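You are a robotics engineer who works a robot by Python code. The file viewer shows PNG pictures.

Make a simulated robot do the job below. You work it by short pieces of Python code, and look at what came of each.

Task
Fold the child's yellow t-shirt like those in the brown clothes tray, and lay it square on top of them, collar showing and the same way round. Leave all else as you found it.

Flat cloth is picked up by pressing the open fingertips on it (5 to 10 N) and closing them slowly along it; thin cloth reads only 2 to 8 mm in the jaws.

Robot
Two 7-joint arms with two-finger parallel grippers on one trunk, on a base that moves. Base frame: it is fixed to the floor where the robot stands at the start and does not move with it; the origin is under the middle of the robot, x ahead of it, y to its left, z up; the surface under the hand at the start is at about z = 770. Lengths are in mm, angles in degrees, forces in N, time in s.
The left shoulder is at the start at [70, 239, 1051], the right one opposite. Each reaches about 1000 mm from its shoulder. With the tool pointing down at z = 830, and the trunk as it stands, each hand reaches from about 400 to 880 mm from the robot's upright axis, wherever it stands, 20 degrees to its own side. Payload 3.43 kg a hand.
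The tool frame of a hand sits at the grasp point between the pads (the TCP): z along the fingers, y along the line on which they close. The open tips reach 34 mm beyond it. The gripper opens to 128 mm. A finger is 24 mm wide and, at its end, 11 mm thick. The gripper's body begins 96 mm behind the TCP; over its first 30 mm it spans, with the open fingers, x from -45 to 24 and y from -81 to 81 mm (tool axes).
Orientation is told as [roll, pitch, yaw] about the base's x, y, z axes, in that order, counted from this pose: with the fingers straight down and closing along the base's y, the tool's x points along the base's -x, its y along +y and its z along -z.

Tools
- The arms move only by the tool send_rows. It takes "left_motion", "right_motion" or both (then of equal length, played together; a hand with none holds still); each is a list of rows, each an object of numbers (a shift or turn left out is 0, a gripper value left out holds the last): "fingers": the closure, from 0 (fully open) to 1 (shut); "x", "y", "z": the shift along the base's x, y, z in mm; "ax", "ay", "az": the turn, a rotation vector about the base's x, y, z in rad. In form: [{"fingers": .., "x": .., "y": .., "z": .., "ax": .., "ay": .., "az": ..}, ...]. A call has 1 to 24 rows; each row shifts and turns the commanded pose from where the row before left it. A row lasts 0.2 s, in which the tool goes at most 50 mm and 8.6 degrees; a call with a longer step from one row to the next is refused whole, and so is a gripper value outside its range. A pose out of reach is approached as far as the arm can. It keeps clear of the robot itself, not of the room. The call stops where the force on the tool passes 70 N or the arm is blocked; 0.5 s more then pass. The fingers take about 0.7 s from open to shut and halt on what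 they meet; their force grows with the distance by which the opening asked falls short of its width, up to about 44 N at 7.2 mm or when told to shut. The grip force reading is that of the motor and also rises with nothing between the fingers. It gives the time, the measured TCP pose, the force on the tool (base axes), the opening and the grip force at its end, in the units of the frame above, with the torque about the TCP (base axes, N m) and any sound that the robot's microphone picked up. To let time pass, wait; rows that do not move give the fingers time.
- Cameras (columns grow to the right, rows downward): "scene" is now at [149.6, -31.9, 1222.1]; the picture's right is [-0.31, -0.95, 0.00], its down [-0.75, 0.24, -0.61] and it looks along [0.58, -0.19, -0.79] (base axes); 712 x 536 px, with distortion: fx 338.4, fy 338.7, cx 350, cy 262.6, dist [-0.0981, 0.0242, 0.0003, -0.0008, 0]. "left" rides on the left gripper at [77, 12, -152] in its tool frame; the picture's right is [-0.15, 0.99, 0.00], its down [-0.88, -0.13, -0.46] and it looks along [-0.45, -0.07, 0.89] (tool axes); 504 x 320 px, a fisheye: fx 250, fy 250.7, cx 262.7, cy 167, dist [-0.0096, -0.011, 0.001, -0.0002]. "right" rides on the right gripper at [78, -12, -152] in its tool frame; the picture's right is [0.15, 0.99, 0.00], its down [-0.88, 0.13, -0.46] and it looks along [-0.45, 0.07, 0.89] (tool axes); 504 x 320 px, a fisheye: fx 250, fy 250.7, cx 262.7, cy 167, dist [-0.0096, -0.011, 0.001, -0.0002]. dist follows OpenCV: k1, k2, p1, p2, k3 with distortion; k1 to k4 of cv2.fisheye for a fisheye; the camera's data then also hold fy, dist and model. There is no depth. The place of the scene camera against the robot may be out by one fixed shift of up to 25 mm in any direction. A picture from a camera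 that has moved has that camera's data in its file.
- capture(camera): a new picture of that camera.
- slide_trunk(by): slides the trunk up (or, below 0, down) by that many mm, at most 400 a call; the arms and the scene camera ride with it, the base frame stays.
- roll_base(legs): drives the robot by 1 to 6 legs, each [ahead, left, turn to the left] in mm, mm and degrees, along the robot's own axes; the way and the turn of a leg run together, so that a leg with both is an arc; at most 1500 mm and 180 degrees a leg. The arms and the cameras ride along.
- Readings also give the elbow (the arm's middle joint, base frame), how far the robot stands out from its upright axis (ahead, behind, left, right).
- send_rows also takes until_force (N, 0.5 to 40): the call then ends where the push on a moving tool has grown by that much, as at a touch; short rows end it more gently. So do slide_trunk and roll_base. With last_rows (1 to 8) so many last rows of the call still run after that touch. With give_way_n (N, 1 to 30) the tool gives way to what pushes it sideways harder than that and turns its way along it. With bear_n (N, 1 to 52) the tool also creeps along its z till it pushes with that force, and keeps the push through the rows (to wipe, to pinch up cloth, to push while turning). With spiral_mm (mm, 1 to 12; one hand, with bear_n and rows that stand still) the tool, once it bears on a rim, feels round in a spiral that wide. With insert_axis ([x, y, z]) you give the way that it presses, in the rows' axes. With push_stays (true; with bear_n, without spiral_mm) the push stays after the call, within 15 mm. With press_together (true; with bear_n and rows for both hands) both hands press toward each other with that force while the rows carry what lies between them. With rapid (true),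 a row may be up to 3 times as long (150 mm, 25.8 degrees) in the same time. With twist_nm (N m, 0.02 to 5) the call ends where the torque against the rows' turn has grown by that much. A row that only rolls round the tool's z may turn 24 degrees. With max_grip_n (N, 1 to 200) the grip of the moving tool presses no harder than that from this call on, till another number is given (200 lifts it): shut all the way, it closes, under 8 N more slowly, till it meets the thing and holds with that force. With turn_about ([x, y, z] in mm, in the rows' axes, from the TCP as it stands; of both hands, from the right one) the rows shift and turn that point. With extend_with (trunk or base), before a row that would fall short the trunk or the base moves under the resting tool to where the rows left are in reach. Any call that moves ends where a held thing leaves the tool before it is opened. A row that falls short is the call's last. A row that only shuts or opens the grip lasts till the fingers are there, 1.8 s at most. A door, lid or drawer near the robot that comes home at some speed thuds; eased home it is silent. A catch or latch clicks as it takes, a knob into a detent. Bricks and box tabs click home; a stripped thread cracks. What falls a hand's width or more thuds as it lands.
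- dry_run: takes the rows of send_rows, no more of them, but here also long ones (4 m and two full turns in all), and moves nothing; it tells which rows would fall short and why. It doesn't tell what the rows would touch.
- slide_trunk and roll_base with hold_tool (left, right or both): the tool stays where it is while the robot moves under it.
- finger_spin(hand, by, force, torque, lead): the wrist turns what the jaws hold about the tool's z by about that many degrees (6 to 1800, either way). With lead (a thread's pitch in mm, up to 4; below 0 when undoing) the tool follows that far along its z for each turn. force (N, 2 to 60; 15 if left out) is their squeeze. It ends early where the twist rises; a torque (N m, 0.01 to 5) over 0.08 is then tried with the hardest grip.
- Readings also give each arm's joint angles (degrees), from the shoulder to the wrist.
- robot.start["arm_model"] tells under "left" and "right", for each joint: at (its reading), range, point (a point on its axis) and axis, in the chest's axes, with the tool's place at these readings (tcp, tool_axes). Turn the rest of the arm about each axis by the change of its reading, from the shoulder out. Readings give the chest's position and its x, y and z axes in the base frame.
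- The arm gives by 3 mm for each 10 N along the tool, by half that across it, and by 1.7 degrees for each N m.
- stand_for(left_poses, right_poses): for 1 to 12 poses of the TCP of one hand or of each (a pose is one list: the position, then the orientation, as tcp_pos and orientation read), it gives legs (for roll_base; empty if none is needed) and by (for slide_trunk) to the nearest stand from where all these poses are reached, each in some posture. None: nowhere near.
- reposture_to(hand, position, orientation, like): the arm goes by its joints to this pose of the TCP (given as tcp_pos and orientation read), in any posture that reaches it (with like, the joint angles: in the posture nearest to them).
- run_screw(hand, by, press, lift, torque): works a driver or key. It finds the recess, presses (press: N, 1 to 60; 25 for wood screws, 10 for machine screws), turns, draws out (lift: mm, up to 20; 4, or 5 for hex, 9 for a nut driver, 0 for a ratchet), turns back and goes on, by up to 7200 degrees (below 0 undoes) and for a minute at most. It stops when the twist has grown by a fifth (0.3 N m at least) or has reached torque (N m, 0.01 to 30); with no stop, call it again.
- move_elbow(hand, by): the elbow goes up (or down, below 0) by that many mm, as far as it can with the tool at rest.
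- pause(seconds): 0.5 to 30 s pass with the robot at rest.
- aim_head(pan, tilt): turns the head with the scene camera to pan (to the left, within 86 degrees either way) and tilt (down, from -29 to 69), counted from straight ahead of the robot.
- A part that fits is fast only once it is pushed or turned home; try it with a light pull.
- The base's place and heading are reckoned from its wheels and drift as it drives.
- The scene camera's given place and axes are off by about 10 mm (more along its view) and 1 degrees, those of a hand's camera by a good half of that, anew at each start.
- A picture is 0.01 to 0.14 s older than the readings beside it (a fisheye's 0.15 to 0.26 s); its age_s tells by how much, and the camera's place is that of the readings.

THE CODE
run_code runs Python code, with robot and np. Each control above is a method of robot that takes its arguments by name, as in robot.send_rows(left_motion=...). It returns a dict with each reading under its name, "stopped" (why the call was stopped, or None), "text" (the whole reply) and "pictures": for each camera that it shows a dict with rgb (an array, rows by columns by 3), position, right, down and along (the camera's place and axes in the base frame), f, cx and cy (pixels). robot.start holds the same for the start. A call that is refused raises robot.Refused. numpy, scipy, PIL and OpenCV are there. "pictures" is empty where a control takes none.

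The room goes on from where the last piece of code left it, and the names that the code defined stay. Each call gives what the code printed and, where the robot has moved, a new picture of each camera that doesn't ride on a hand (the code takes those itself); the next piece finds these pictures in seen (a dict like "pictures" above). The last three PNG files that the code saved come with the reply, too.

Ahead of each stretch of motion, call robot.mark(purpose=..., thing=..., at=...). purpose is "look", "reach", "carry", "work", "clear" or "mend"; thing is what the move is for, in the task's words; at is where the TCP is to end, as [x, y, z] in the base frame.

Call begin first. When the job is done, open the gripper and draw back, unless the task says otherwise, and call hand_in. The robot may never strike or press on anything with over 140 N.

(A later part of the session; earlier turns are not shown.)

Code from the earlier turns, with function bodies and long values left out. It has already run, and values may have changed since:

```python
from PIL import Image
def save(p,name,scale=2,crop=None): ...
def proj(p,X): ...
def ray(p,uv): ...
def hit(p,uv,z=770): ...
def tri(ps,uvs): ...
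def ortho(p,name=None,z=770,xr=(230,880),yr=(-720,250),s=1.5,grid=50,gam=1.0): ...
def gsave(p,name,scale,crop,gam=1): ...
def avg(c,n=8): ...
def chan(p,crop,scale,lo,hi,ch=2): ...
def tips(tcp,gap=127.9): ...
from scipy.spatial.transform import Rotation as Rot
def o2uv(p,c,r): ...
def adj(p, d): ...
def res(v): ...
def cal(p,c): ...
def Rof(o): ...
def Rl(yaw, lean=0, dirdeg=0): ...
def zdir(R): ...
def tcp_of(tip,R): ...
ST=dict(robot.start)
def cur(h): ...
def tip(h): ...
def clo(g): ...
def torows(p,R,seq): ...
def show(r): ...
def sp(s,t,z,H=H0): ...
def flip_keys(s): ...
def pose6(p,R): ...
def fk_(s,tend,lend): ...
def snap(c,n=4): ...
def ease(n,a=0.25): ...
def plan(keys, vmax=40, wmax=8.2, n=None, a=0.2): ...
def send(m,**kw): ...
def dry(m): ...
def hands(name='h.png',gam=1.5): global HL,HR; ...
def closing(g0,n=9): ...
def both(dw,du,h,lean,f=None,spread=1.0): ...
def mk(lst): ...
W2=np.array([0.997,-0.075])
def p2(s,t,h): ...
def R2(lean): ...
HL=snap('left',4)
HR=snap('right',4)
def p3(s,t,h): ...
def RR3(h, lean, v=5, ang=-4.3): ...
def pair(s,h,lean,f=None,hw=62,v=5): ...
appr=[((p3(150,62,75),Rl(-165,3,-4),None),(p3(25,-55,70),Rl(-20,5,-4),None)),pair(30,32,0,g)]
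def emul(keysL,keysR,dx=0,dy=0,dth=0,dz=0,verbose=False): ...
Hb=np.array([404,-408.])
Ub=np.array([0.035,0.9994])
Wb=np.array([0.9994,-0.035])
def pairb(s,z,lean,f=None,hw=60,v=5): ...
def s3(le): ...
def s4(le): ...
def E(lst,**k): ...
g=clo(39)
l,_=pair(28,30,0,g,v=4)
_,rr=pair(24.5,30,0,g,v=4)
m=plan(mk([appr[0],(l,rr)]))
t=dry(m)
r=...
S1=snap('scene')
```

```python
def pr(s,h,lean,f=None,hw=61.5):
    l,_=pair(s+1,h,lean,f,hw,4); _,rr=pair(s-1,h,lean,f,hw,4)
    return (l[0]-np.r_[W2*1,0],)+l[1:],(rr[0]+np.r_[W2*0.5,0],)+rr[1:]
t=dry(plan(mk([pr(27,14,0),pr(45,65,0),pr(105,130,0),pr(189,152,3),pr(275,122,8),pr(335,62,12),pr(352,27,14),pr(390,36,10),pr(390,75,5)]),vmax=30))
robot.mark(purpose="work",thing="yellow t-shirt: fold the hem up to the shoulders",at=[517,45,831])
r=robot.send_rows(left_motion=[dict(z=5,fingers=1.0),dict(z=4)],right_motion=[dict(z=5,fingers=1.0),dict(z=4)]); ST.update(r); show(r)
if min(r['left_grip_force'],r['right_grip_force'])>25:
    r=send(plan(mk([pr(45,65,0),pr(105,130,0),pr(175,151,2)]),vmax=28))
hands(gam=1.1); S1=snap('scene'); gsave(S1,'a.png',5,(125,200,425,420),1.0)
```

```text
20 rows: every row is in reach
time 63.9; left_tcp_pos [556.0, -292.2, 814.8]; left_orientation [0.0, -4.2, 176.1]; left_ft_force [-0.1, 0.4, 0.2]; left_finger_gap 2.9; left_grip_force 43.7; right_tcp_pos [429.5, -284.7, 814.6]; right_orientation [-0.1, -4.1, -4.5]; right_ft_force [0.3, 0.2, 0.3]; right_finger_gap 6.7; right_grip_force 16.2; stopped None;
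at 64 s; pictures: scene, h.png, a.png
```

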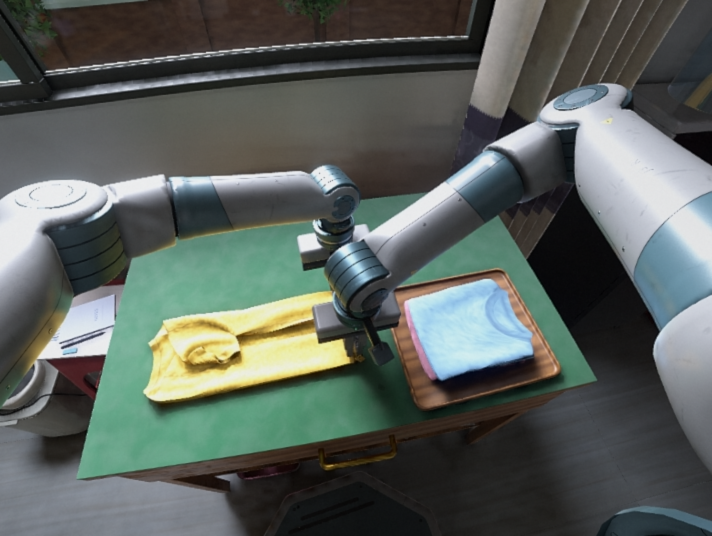

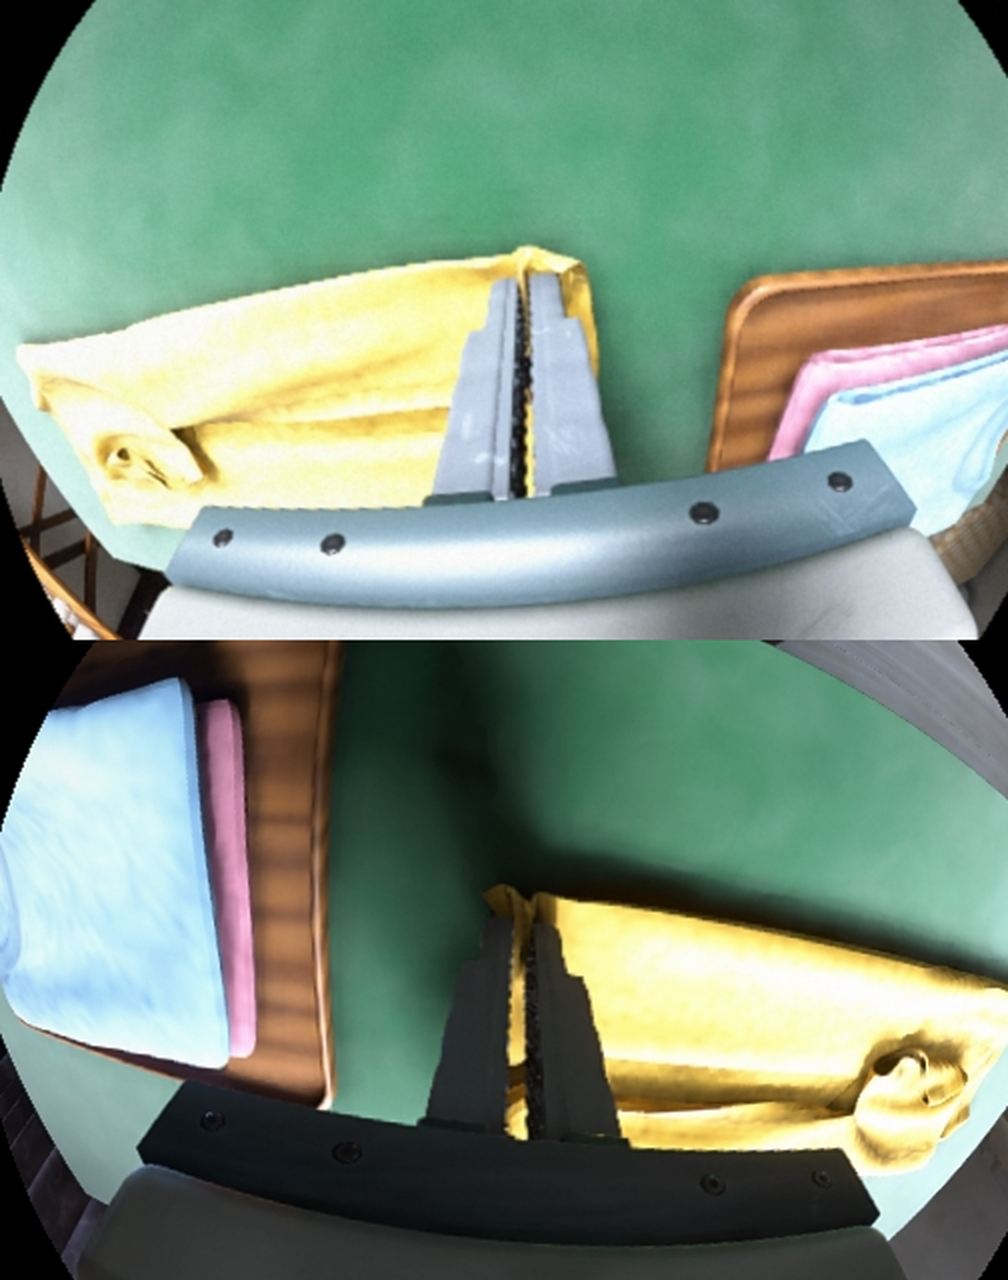

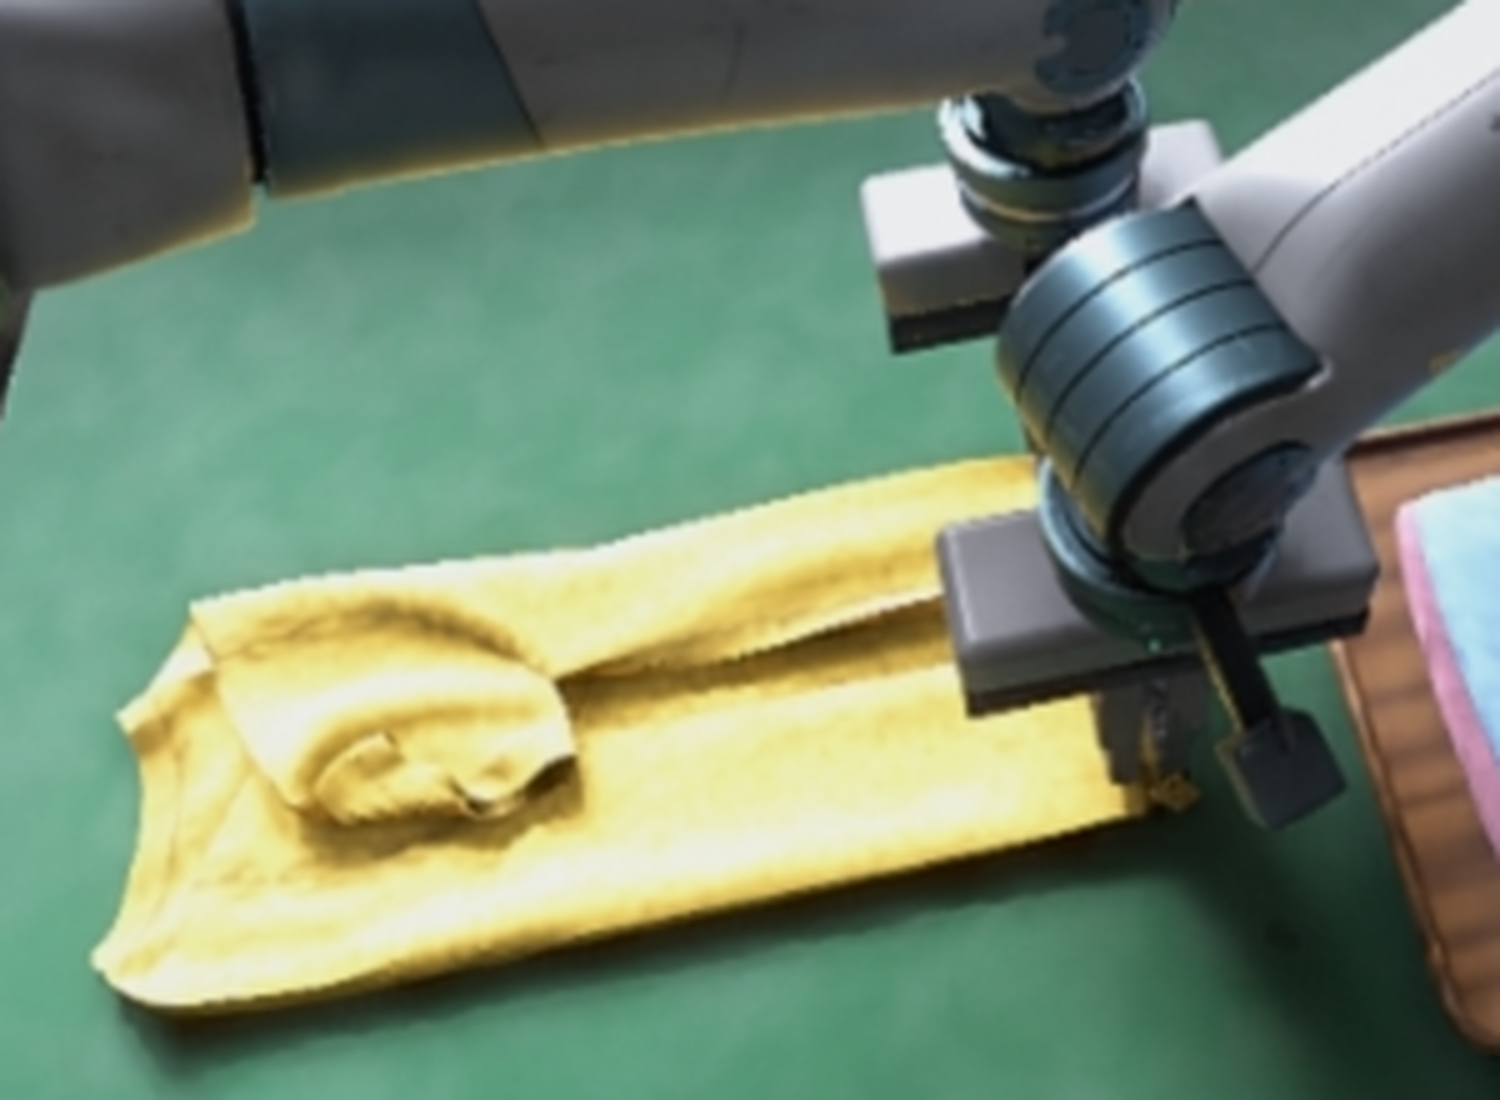

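```python
r=send(plan(mk([pr(45,65,0),pr(105,130,0)]),vmax=24))
hands(gam=1.1); S1=snap('scene'); gsave(S1,'a.png',5,(125,200,425,420),1.0)
```

```text
time 65.9; left_tcp_pos [561.0, -212.6, 934.8]; left_orientation [0.0, -4.0, 175.6]; left_ft_force [-0.4, 0.0, -0.3]; left_finger_gap 2.9; left_grip_force 44.5; right_tcp_pos [436.0, -205.3, 934.8]; right_orientation [-0.1, -3.9, -4.1]; right_ft_force [0.3, 0.4, -0.1]; right_finger_gap 6.7; right_grip_force 16.5; stopped None;
at 66 s; pictures: scene, h.png, a.png
```

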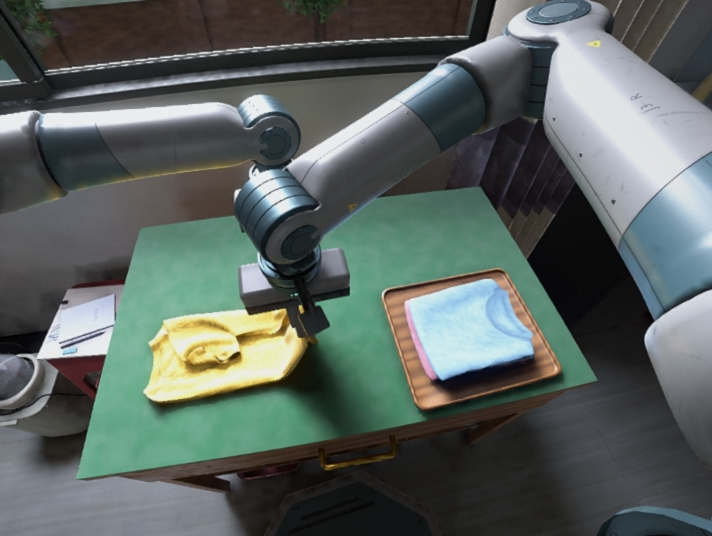

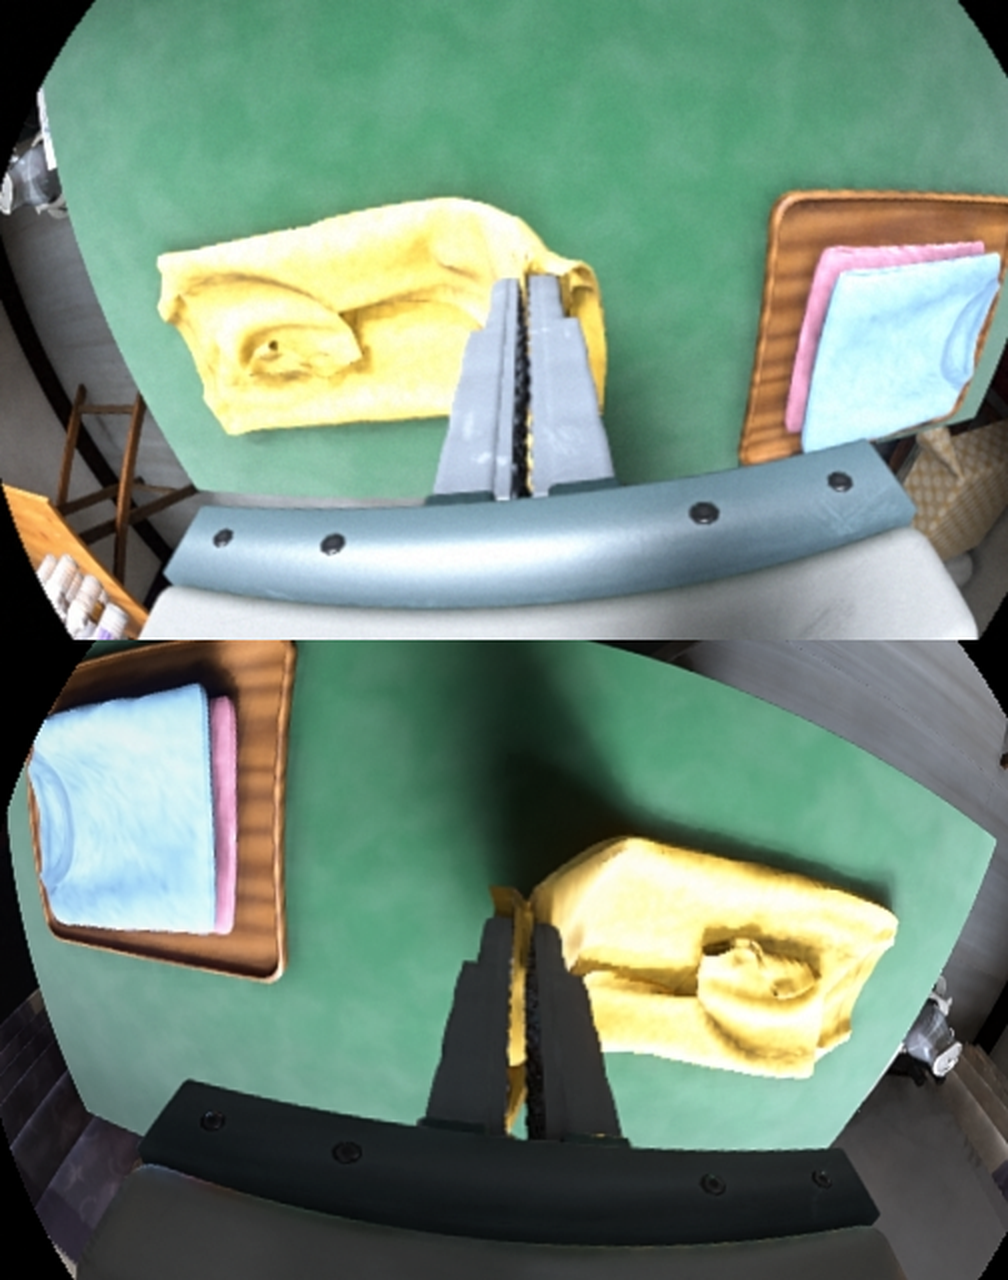

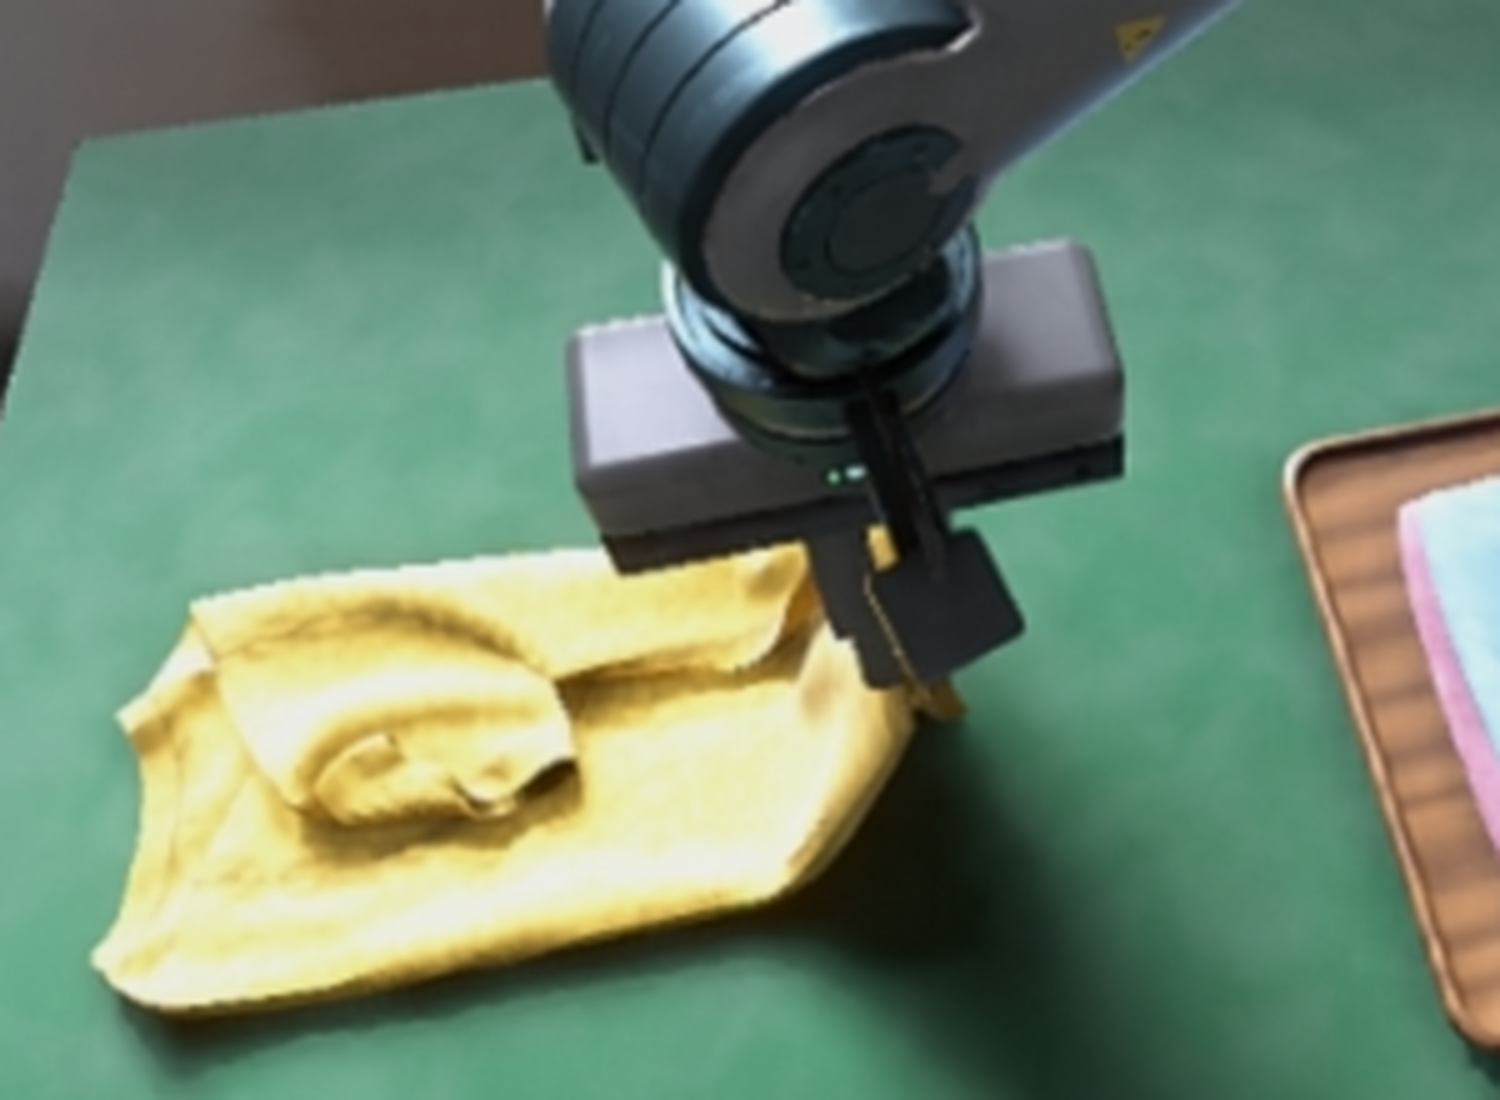

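```python
m=plan(mk([pr(189,152,3),pr(272,124,8),pr(330,66,13),pr(348,32,16)]),vmax=26); t=dry(m)
if 'every row' in t:
    r=send(m); hands(gam=1.3); S1=snap('scene')
    kw=dict(z=785,xr=(380,650),yr=(-200,160),s=2.2,gam=1.8)
    Image.fromarray(np.vstack([np.hstack([ortho(HL,None,**kw),ortho(HR,None,**kw)]),np.hstack([ortho(S1,None,**kw)]*2)])).save('a.png'); print(tip('left'),tip('right'))
```

```text
13 rows: every row is in reach
time 70.0; left_tcp_pos [580.2, 39.2, 835.4]; left_orientation [16.0, -3.5, 174.4]; left_ft_force [-0.2, -0.1, -0.7]; left_finger_gap 2.9; left_grip_force 43.9; right_tcp_pos [454.3, 46.4, 835.4]; right_orientation [-15.9, -3.9, -3.1]; right_ft_force [0.0, 0.7, 0.8]; right_finger_gap 6.7; right_grip_force 16.0; stopped None; 
[577.29976458  30.06775875 802.77806253] [456.01706815  36.97874315 802.77651772]
at 70 s; pictures: scene, h.png, a.png
```

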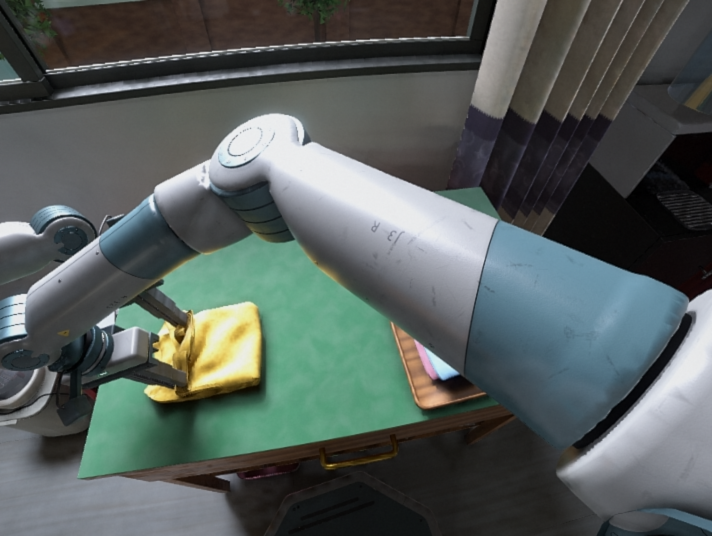

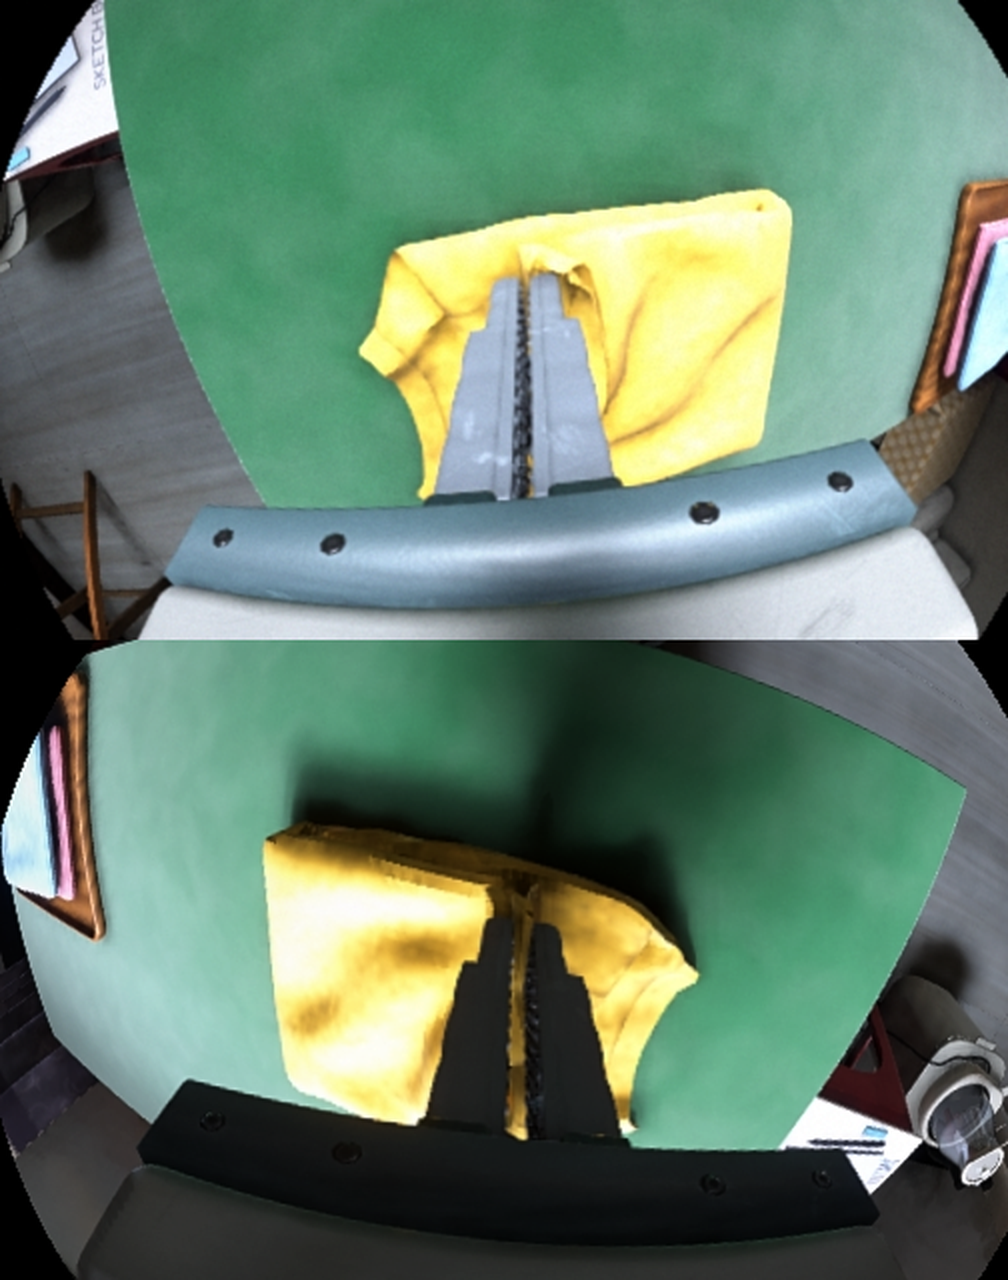

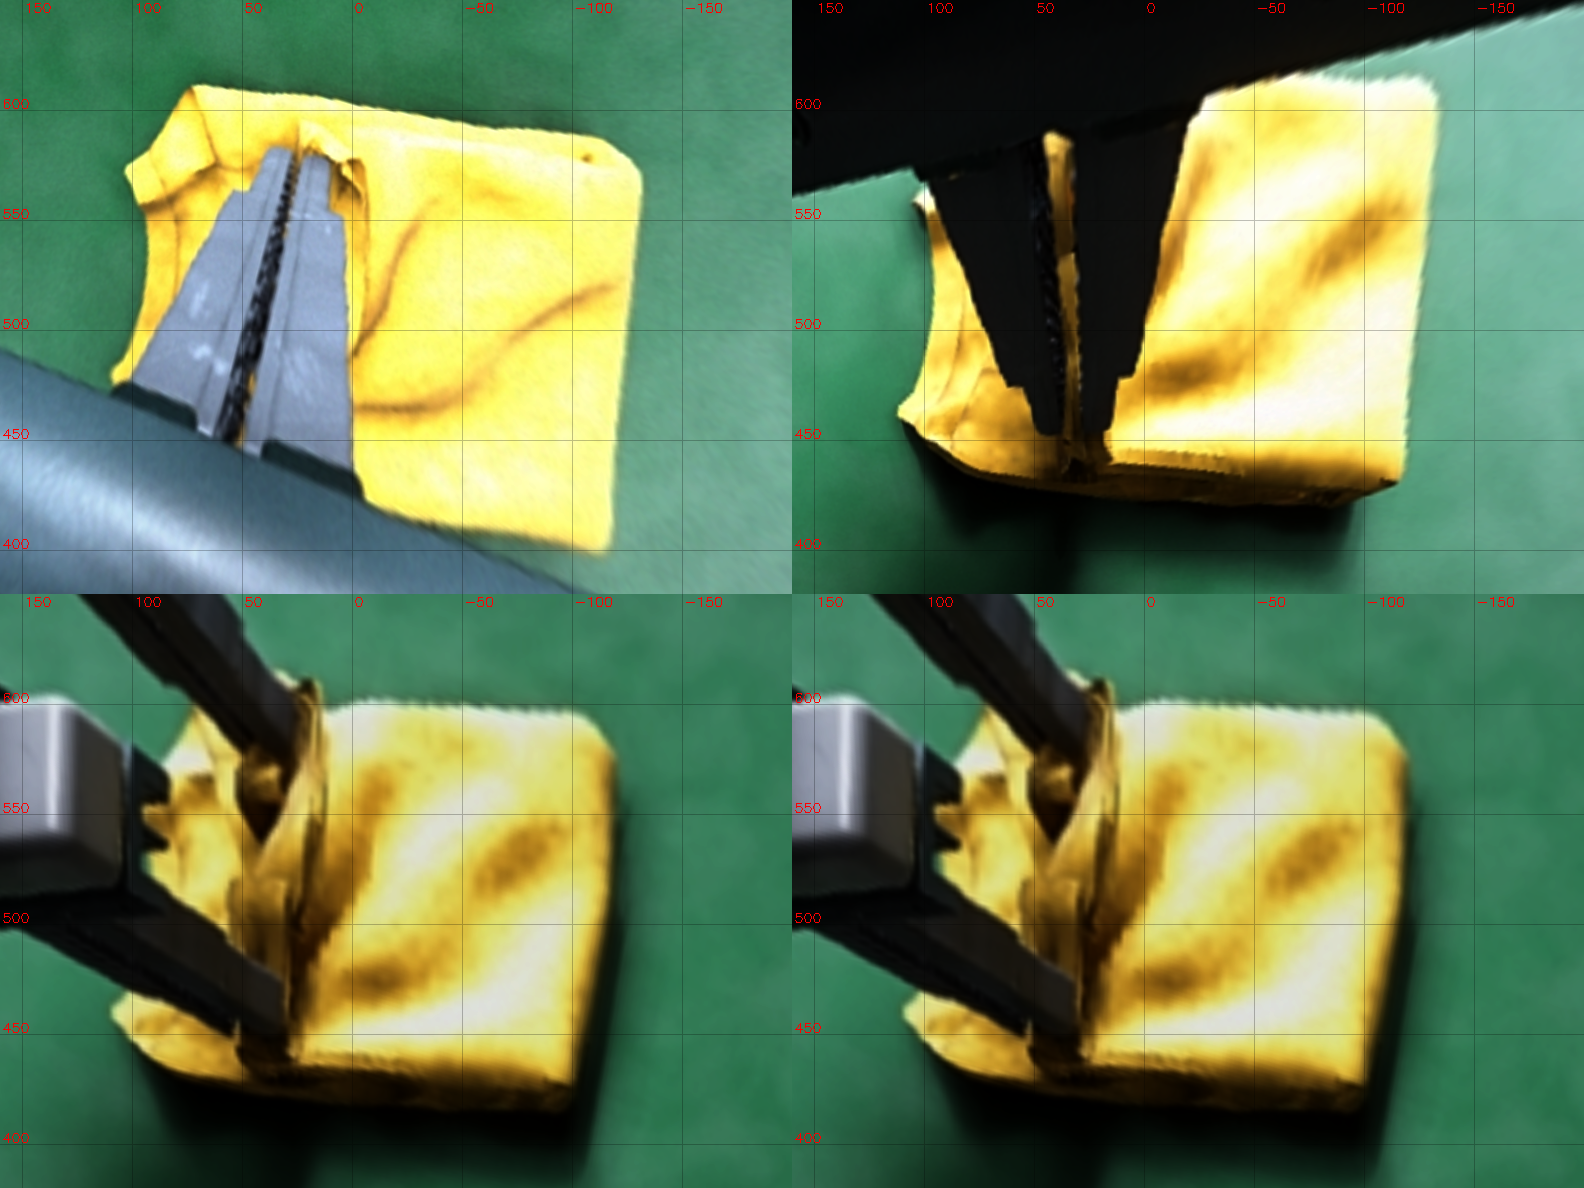

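```python
robot.mark(purpose="clear",thing="yellow t-shirt",at=[517,50,885])
m=plan(mk([pr(354,32,15,clo(22)),pr(384,34,11,clo(26)),pr(390,55,6),pr(372,88,2,clo(45))]),vmax=13); t=dry(m)
if 'every row' in t:
    r=send(m); hands(gam=1.3); S1=snap('scene')
    gsave(S1,'a.png',8,(130,285,290,415),1.2)
```

```text
9 rows: every row is in reach
time 72.8; left_tcp_pos [581.9, 54.2, 893.3]; left_orientation [2.0, -4.0, 175.9]; left_ft_force [-0.5, 0.4, 0.2]; left_finger_gap 46.1; left_grip_force 0.0; right_tcp_pos [455.5, 61.7, 892.9]; right_orientation [-2.2, -3.9, -4.1]; right_ft_force [0.1, 1.3, -0.2]; right_finger_gap 43.7; right_grip_force 0.1; stopped None;
at 73 s; pictures: scene, h.png, a.png
```

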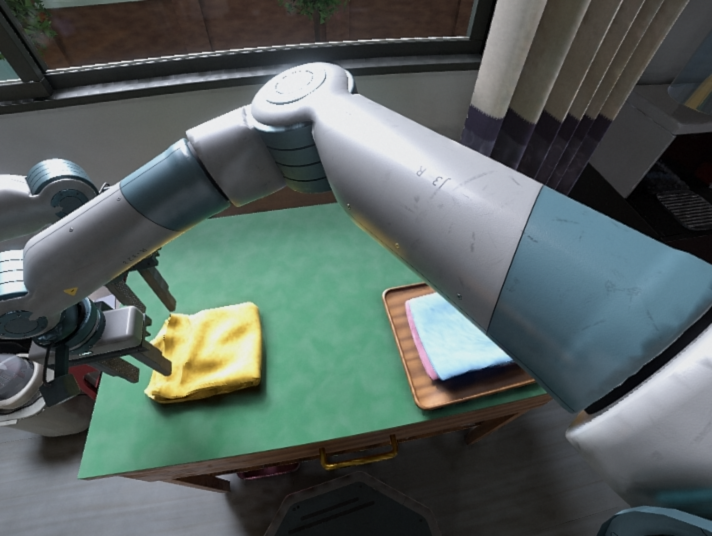

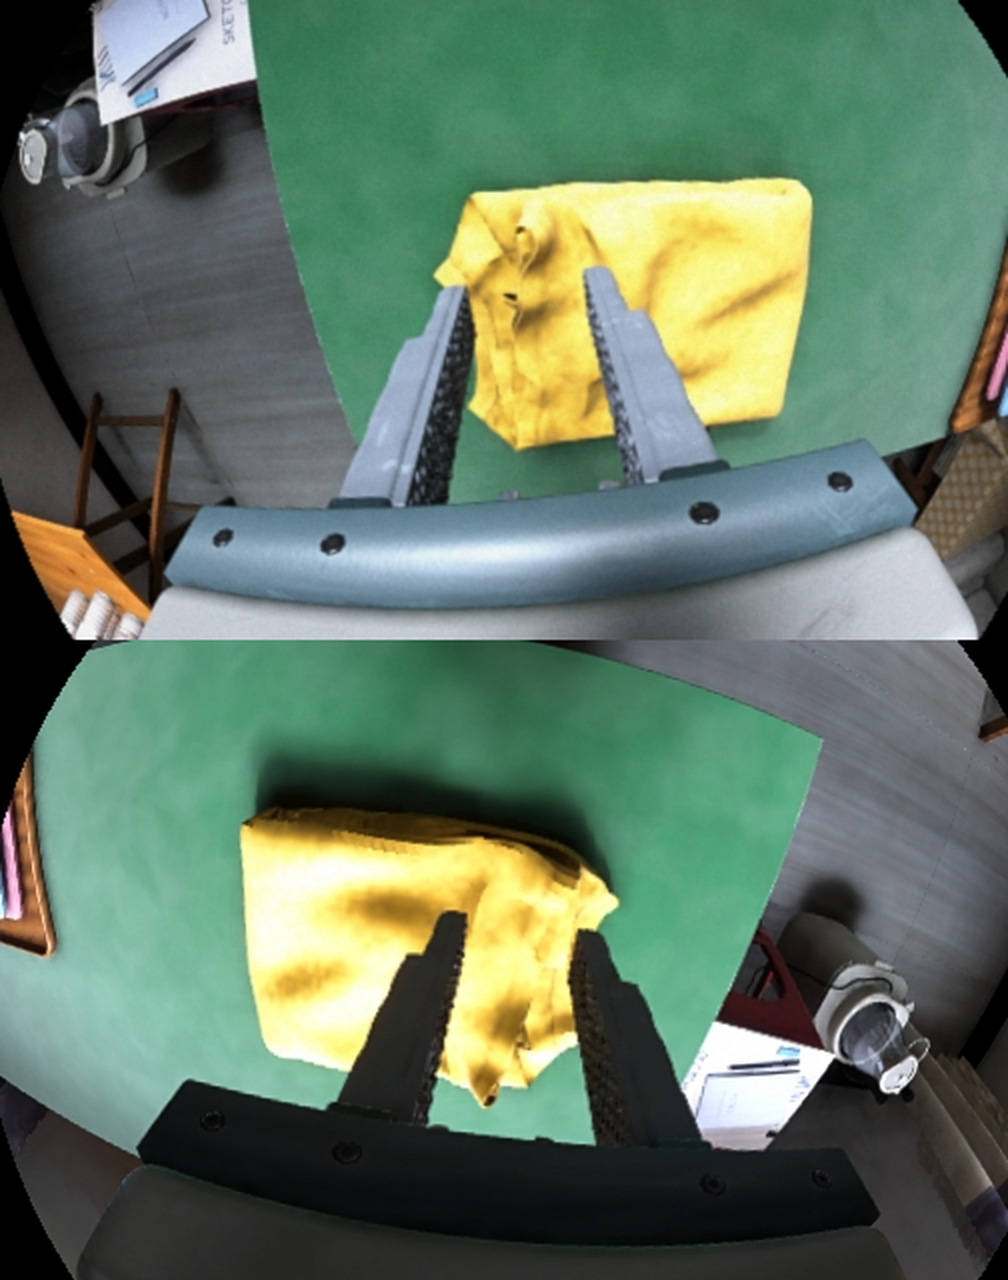

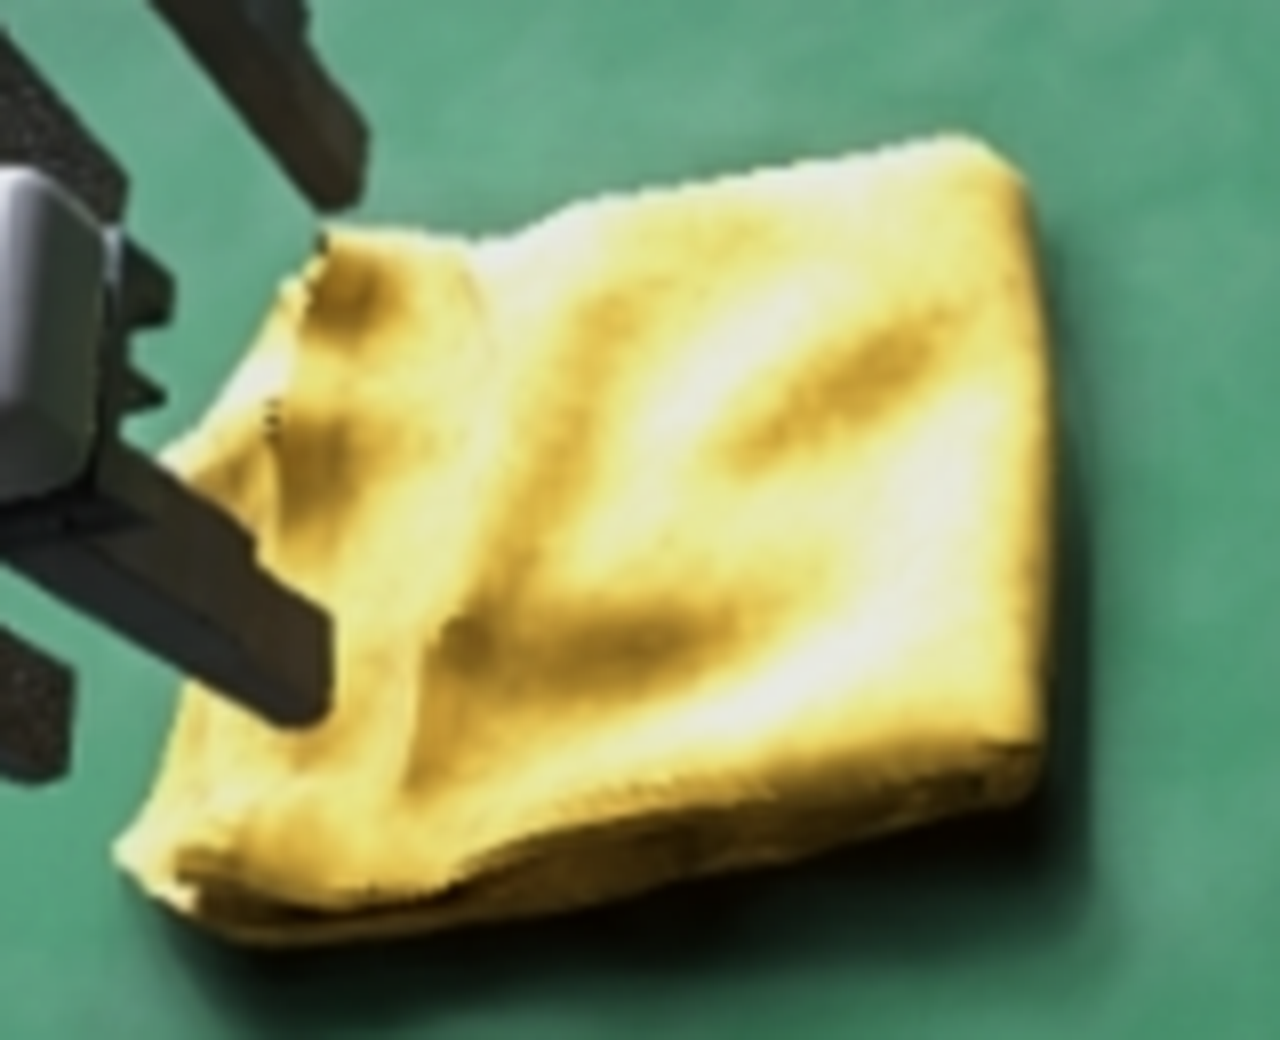

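```python
S1=snap('scene',6); HL=snap('left',5); HR=snap('right',5)
kw=dict(z=800,xr=(390,640),yr=(-160,140),s=2.6,gam=1.8)
Image.fromarray(np.vstack([np.hstack([ortho(HL,None,**kw),ortho(HR,None,**kw)]),np.hstack([ortho(S1,None,**kw),ortho(HL,None,**dict(kw,z=778))])])).save('a.png')
print(HL['position'],HR['position'],S1['position'])
```

```text
[ 671.34500031   41.95226237 1038.93976898] [ 364.30345102   63.19992818 1040.50901565] [ 180.62583586 -194.10195427 1397.11969209]
at 73 s; pictures: a.png
```

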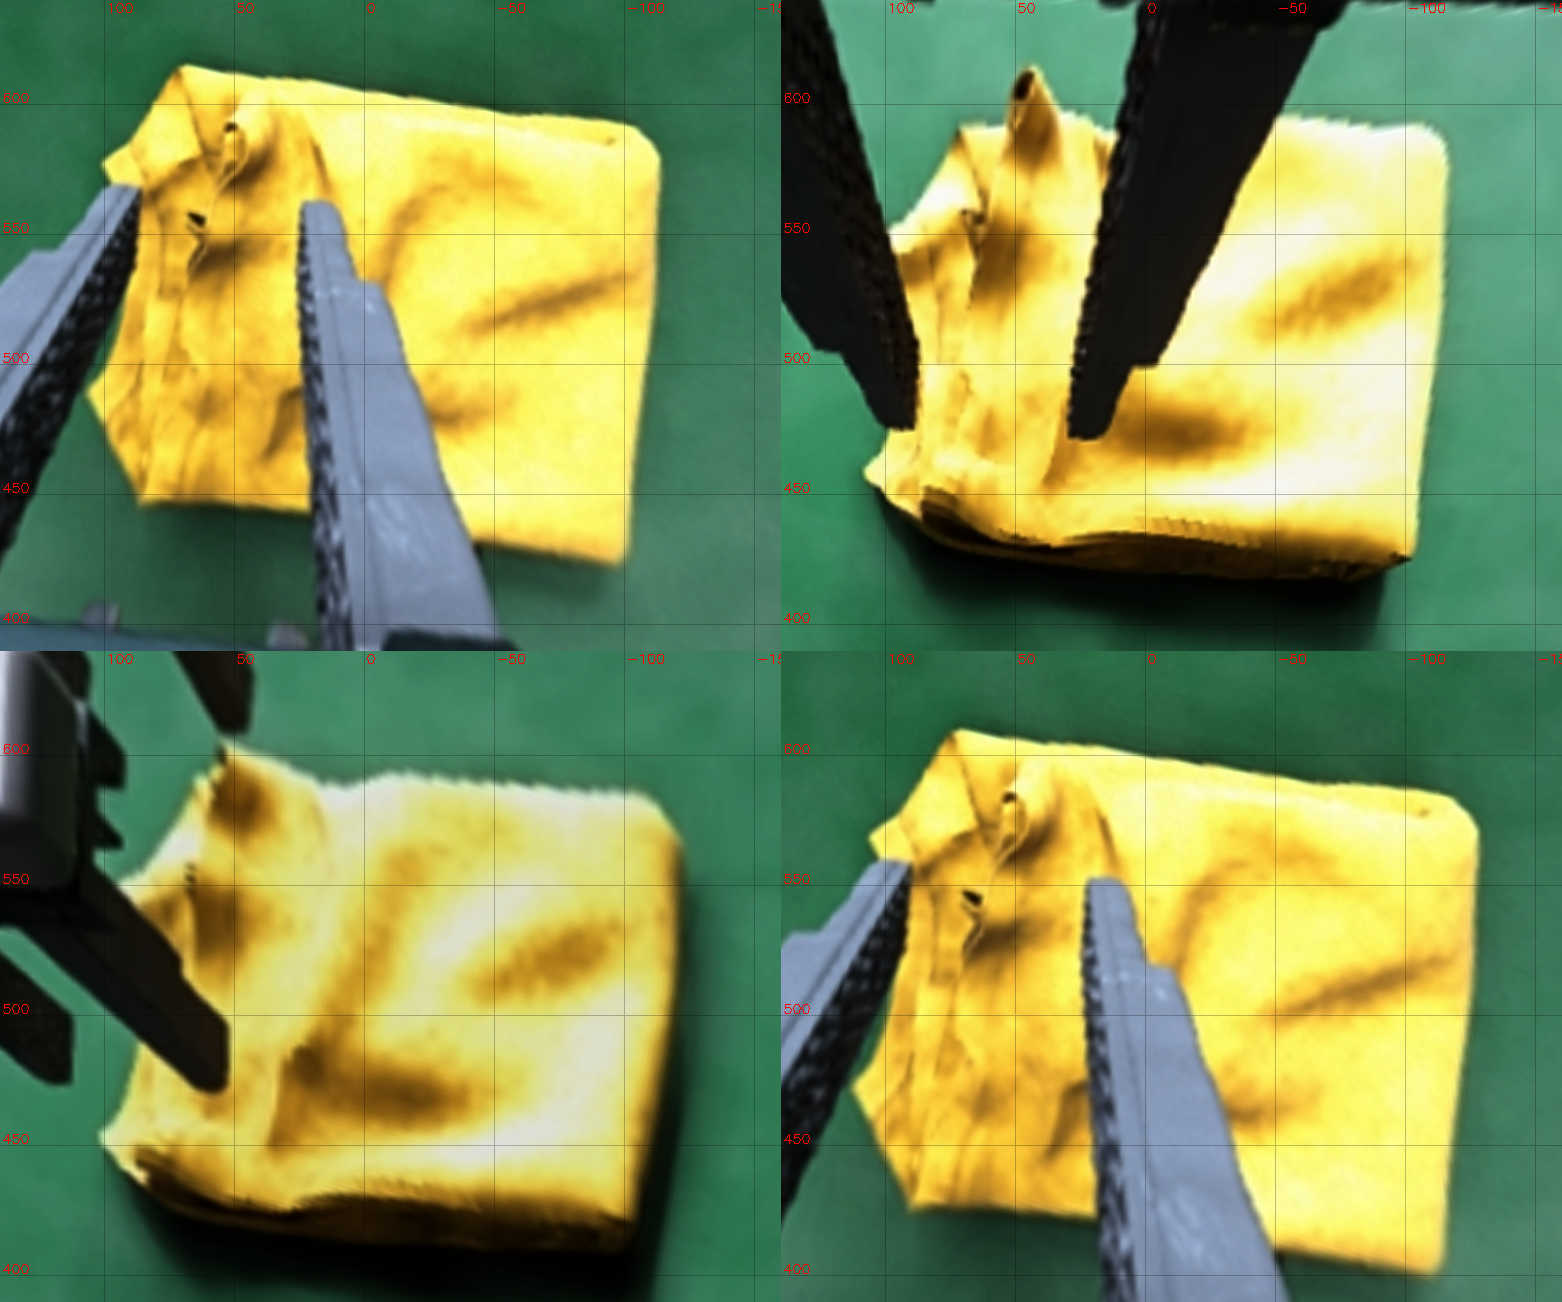

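```python
def frame(a): a=np.radians(a); return np.array([np.sin(a),np.cos(a)]),np.array([np.cos(a),-np.sin(a)])
def pairc(c,ang,z,lean,f=None,hw=58,v=5):
    u,w=frame(ang); c=np.asarray(c,float)
    return (np.r_[c+hw*w,z],RR3('left',lean,v,-ang),f),(np.r_[c-hw*w,z],RR3('right',lean,v,-ang),f)
def s4b(le):
    return [pairc((508,-97),5.5,830,0),pairc((508,-97),5.5,777,0),pairc((510,-78),5.5,777,0),pairc((513,-40),5.5,880,0),pairc((500,-110),5,1000,3),pairc((440,-380),3.5,1030,10),
      pairc((394,-650),2.5,1020,16),pairc((396,-610),2.5,975,20),pairc((400,-520),2.5,910,0.8*le),pairc((403,-438),2.5,835,le),pairc((404,-400),2.5,860,le),pairc((410,-330),2.5,930,le*.5)]
for k in [dict(dx=-80,dy=-200),dict(dx=-90,dy=-220),dict(dx=-100,dy=-250),dict(dx=-70,dy=-250),dict(dx=-100,dy=-200)]:
    print(k,'|',E(s4b(30),**k),'|| 42:',E(s4b(42),**k))
```

```text
{'dx': -80, 'dy': -200} | right: row 4, 5 (row 4: the arm would meet the robot's body; short by 90.0 mm and 0.0 degrees || 42: right: row 4, 5 (row 4: the arm would meet the robot's body; short by 90.0 mm and 0.0 degrees
{'dx': -90, 'dy': -220} | right: row 3, 4, 5 (row 3: joint 2 at its end (1 is at the shoulder); short by 20.0 mm and 0.0 degrees || 42: right: row 3, 4, 5 (row 3: joint 2 at its end (1 is at the shoulder); short by 20.0 mm and 0.0 degrees
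{'dx': -100, 'dy': -250} | right: row 1, 2, 3, 4, 5 (row 1: joint 2 at its end (1 is at the shoulder); short by 29.0 mm and 1.0 degrees || 42: right: row 1, 2, 3, 4, 5 (row 1: joint 2 at its end (1 is at the shoulder); short by 29.0 mm and 1.0 degrees
{'dx': -70, 'dy': -250} | right: row 1, 2, 3, 4, 5 (row 1: joint 2 at its end (1 is at the shoulder); short by 20.0 mm and 0.0 degrees || 42: right: row 1, 2, 3, 4, 5 (row 1: joint 2 at its end (1 is at the shoulder); short by 20.0 mm and 0.0 degrees
{'dx': -100, 'dy': -200} | right: row 4, 5 (row 4: the arm would meet the robot's body; short by 108.0 mm and 0.0 degrees || 42: right: row 4, 5 (row 4: the arm would meet the robot's body; short by 108.0 mm and 0.0 degrees
at 73 s; pictures: scene
```

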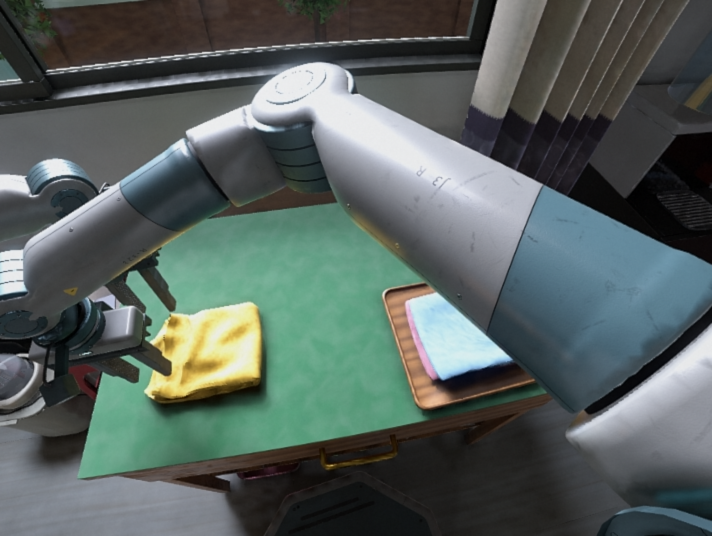

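```python
k4=s4b(42)
print('here',E(k4[:3]+[pairc((512,-60),5.5,880,0),pairc((505,-90),4,1020,5)]))
for dx,dy in [(-80,-250),(-80,-300),(-60,-280),(-100,-300)]:
    lst=[pairc((505+dx,-90+dy),4,1020,5)]+k4[6:]
    print(dx,dy,E(lst,dx=dx,dy=dy), '|| 50:',E(lst[:1]+s4b(50)[6:],dx=dx,dy=dy))
```

```text
here OK
-80 -250 OK || 50: OK
-80 -300 OK || 50: OK
-60 -280 OK || 50: OK
-100 -300 OK || 50: OK
at 73 s; pictures: scene
```

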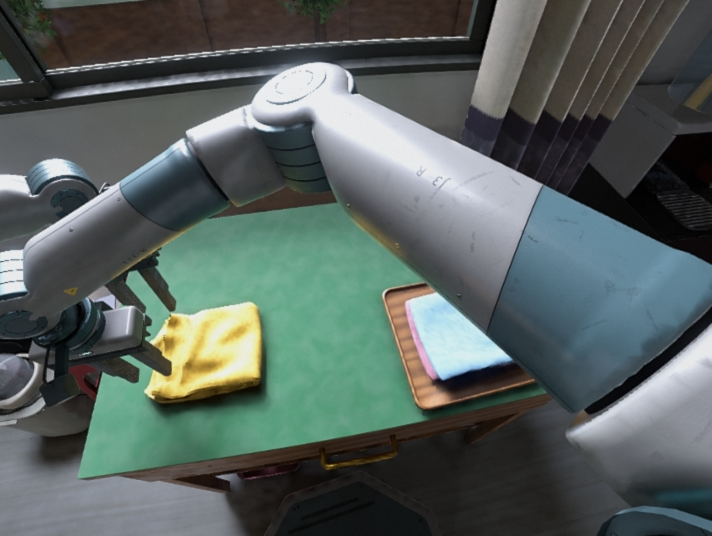

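```python
m=plan(mk([pairc((512,-30),5,850,0),pairc((507,-98),5.5,818,0,clo(46),hw=57)]),vmax=32); t=dry(m)
if 'every row' in t:
    robot.mark(purpose="reach",thing="folded yellow t-shirt, fold edge",at=[564,-103,812])
    r=send(m); hands(gam=1.3); print(tip('left'),tip('right'))
    kw=dict(z=790,xr=(390,630),yr=(-190,10),s=3,gam=2)
    Image.fromarray(np.hstack([ortho(HL,None,**kw),ortho(HR,None,**kw)])).save('a.png')
```

```text
6 rows: every row is in reach
time 74.5; left_tcp_pos [566.3, -104.5, 851.5]; left_orientation [0.0, -5.2, 174.5]; left_ft_force [0.3, 0.2, 0.5]; left_finger_gap 46.1; left_grip_force 0.0; right_tcp_pos [447.0, -92.4, 852.3]; right_orientation [0.2, -5.2, -5.5]; right_ft_force [0.1, 1.2, -0.4]; right_finger_gap 46.6; right_grip_force 0.1; stopped None; 
[ 563.23267892 -104.20465057  817.63993045] [450.07867757 -92.57721187 818.44013673]
at 75 s; pictures: scene, h.png, a.png
```

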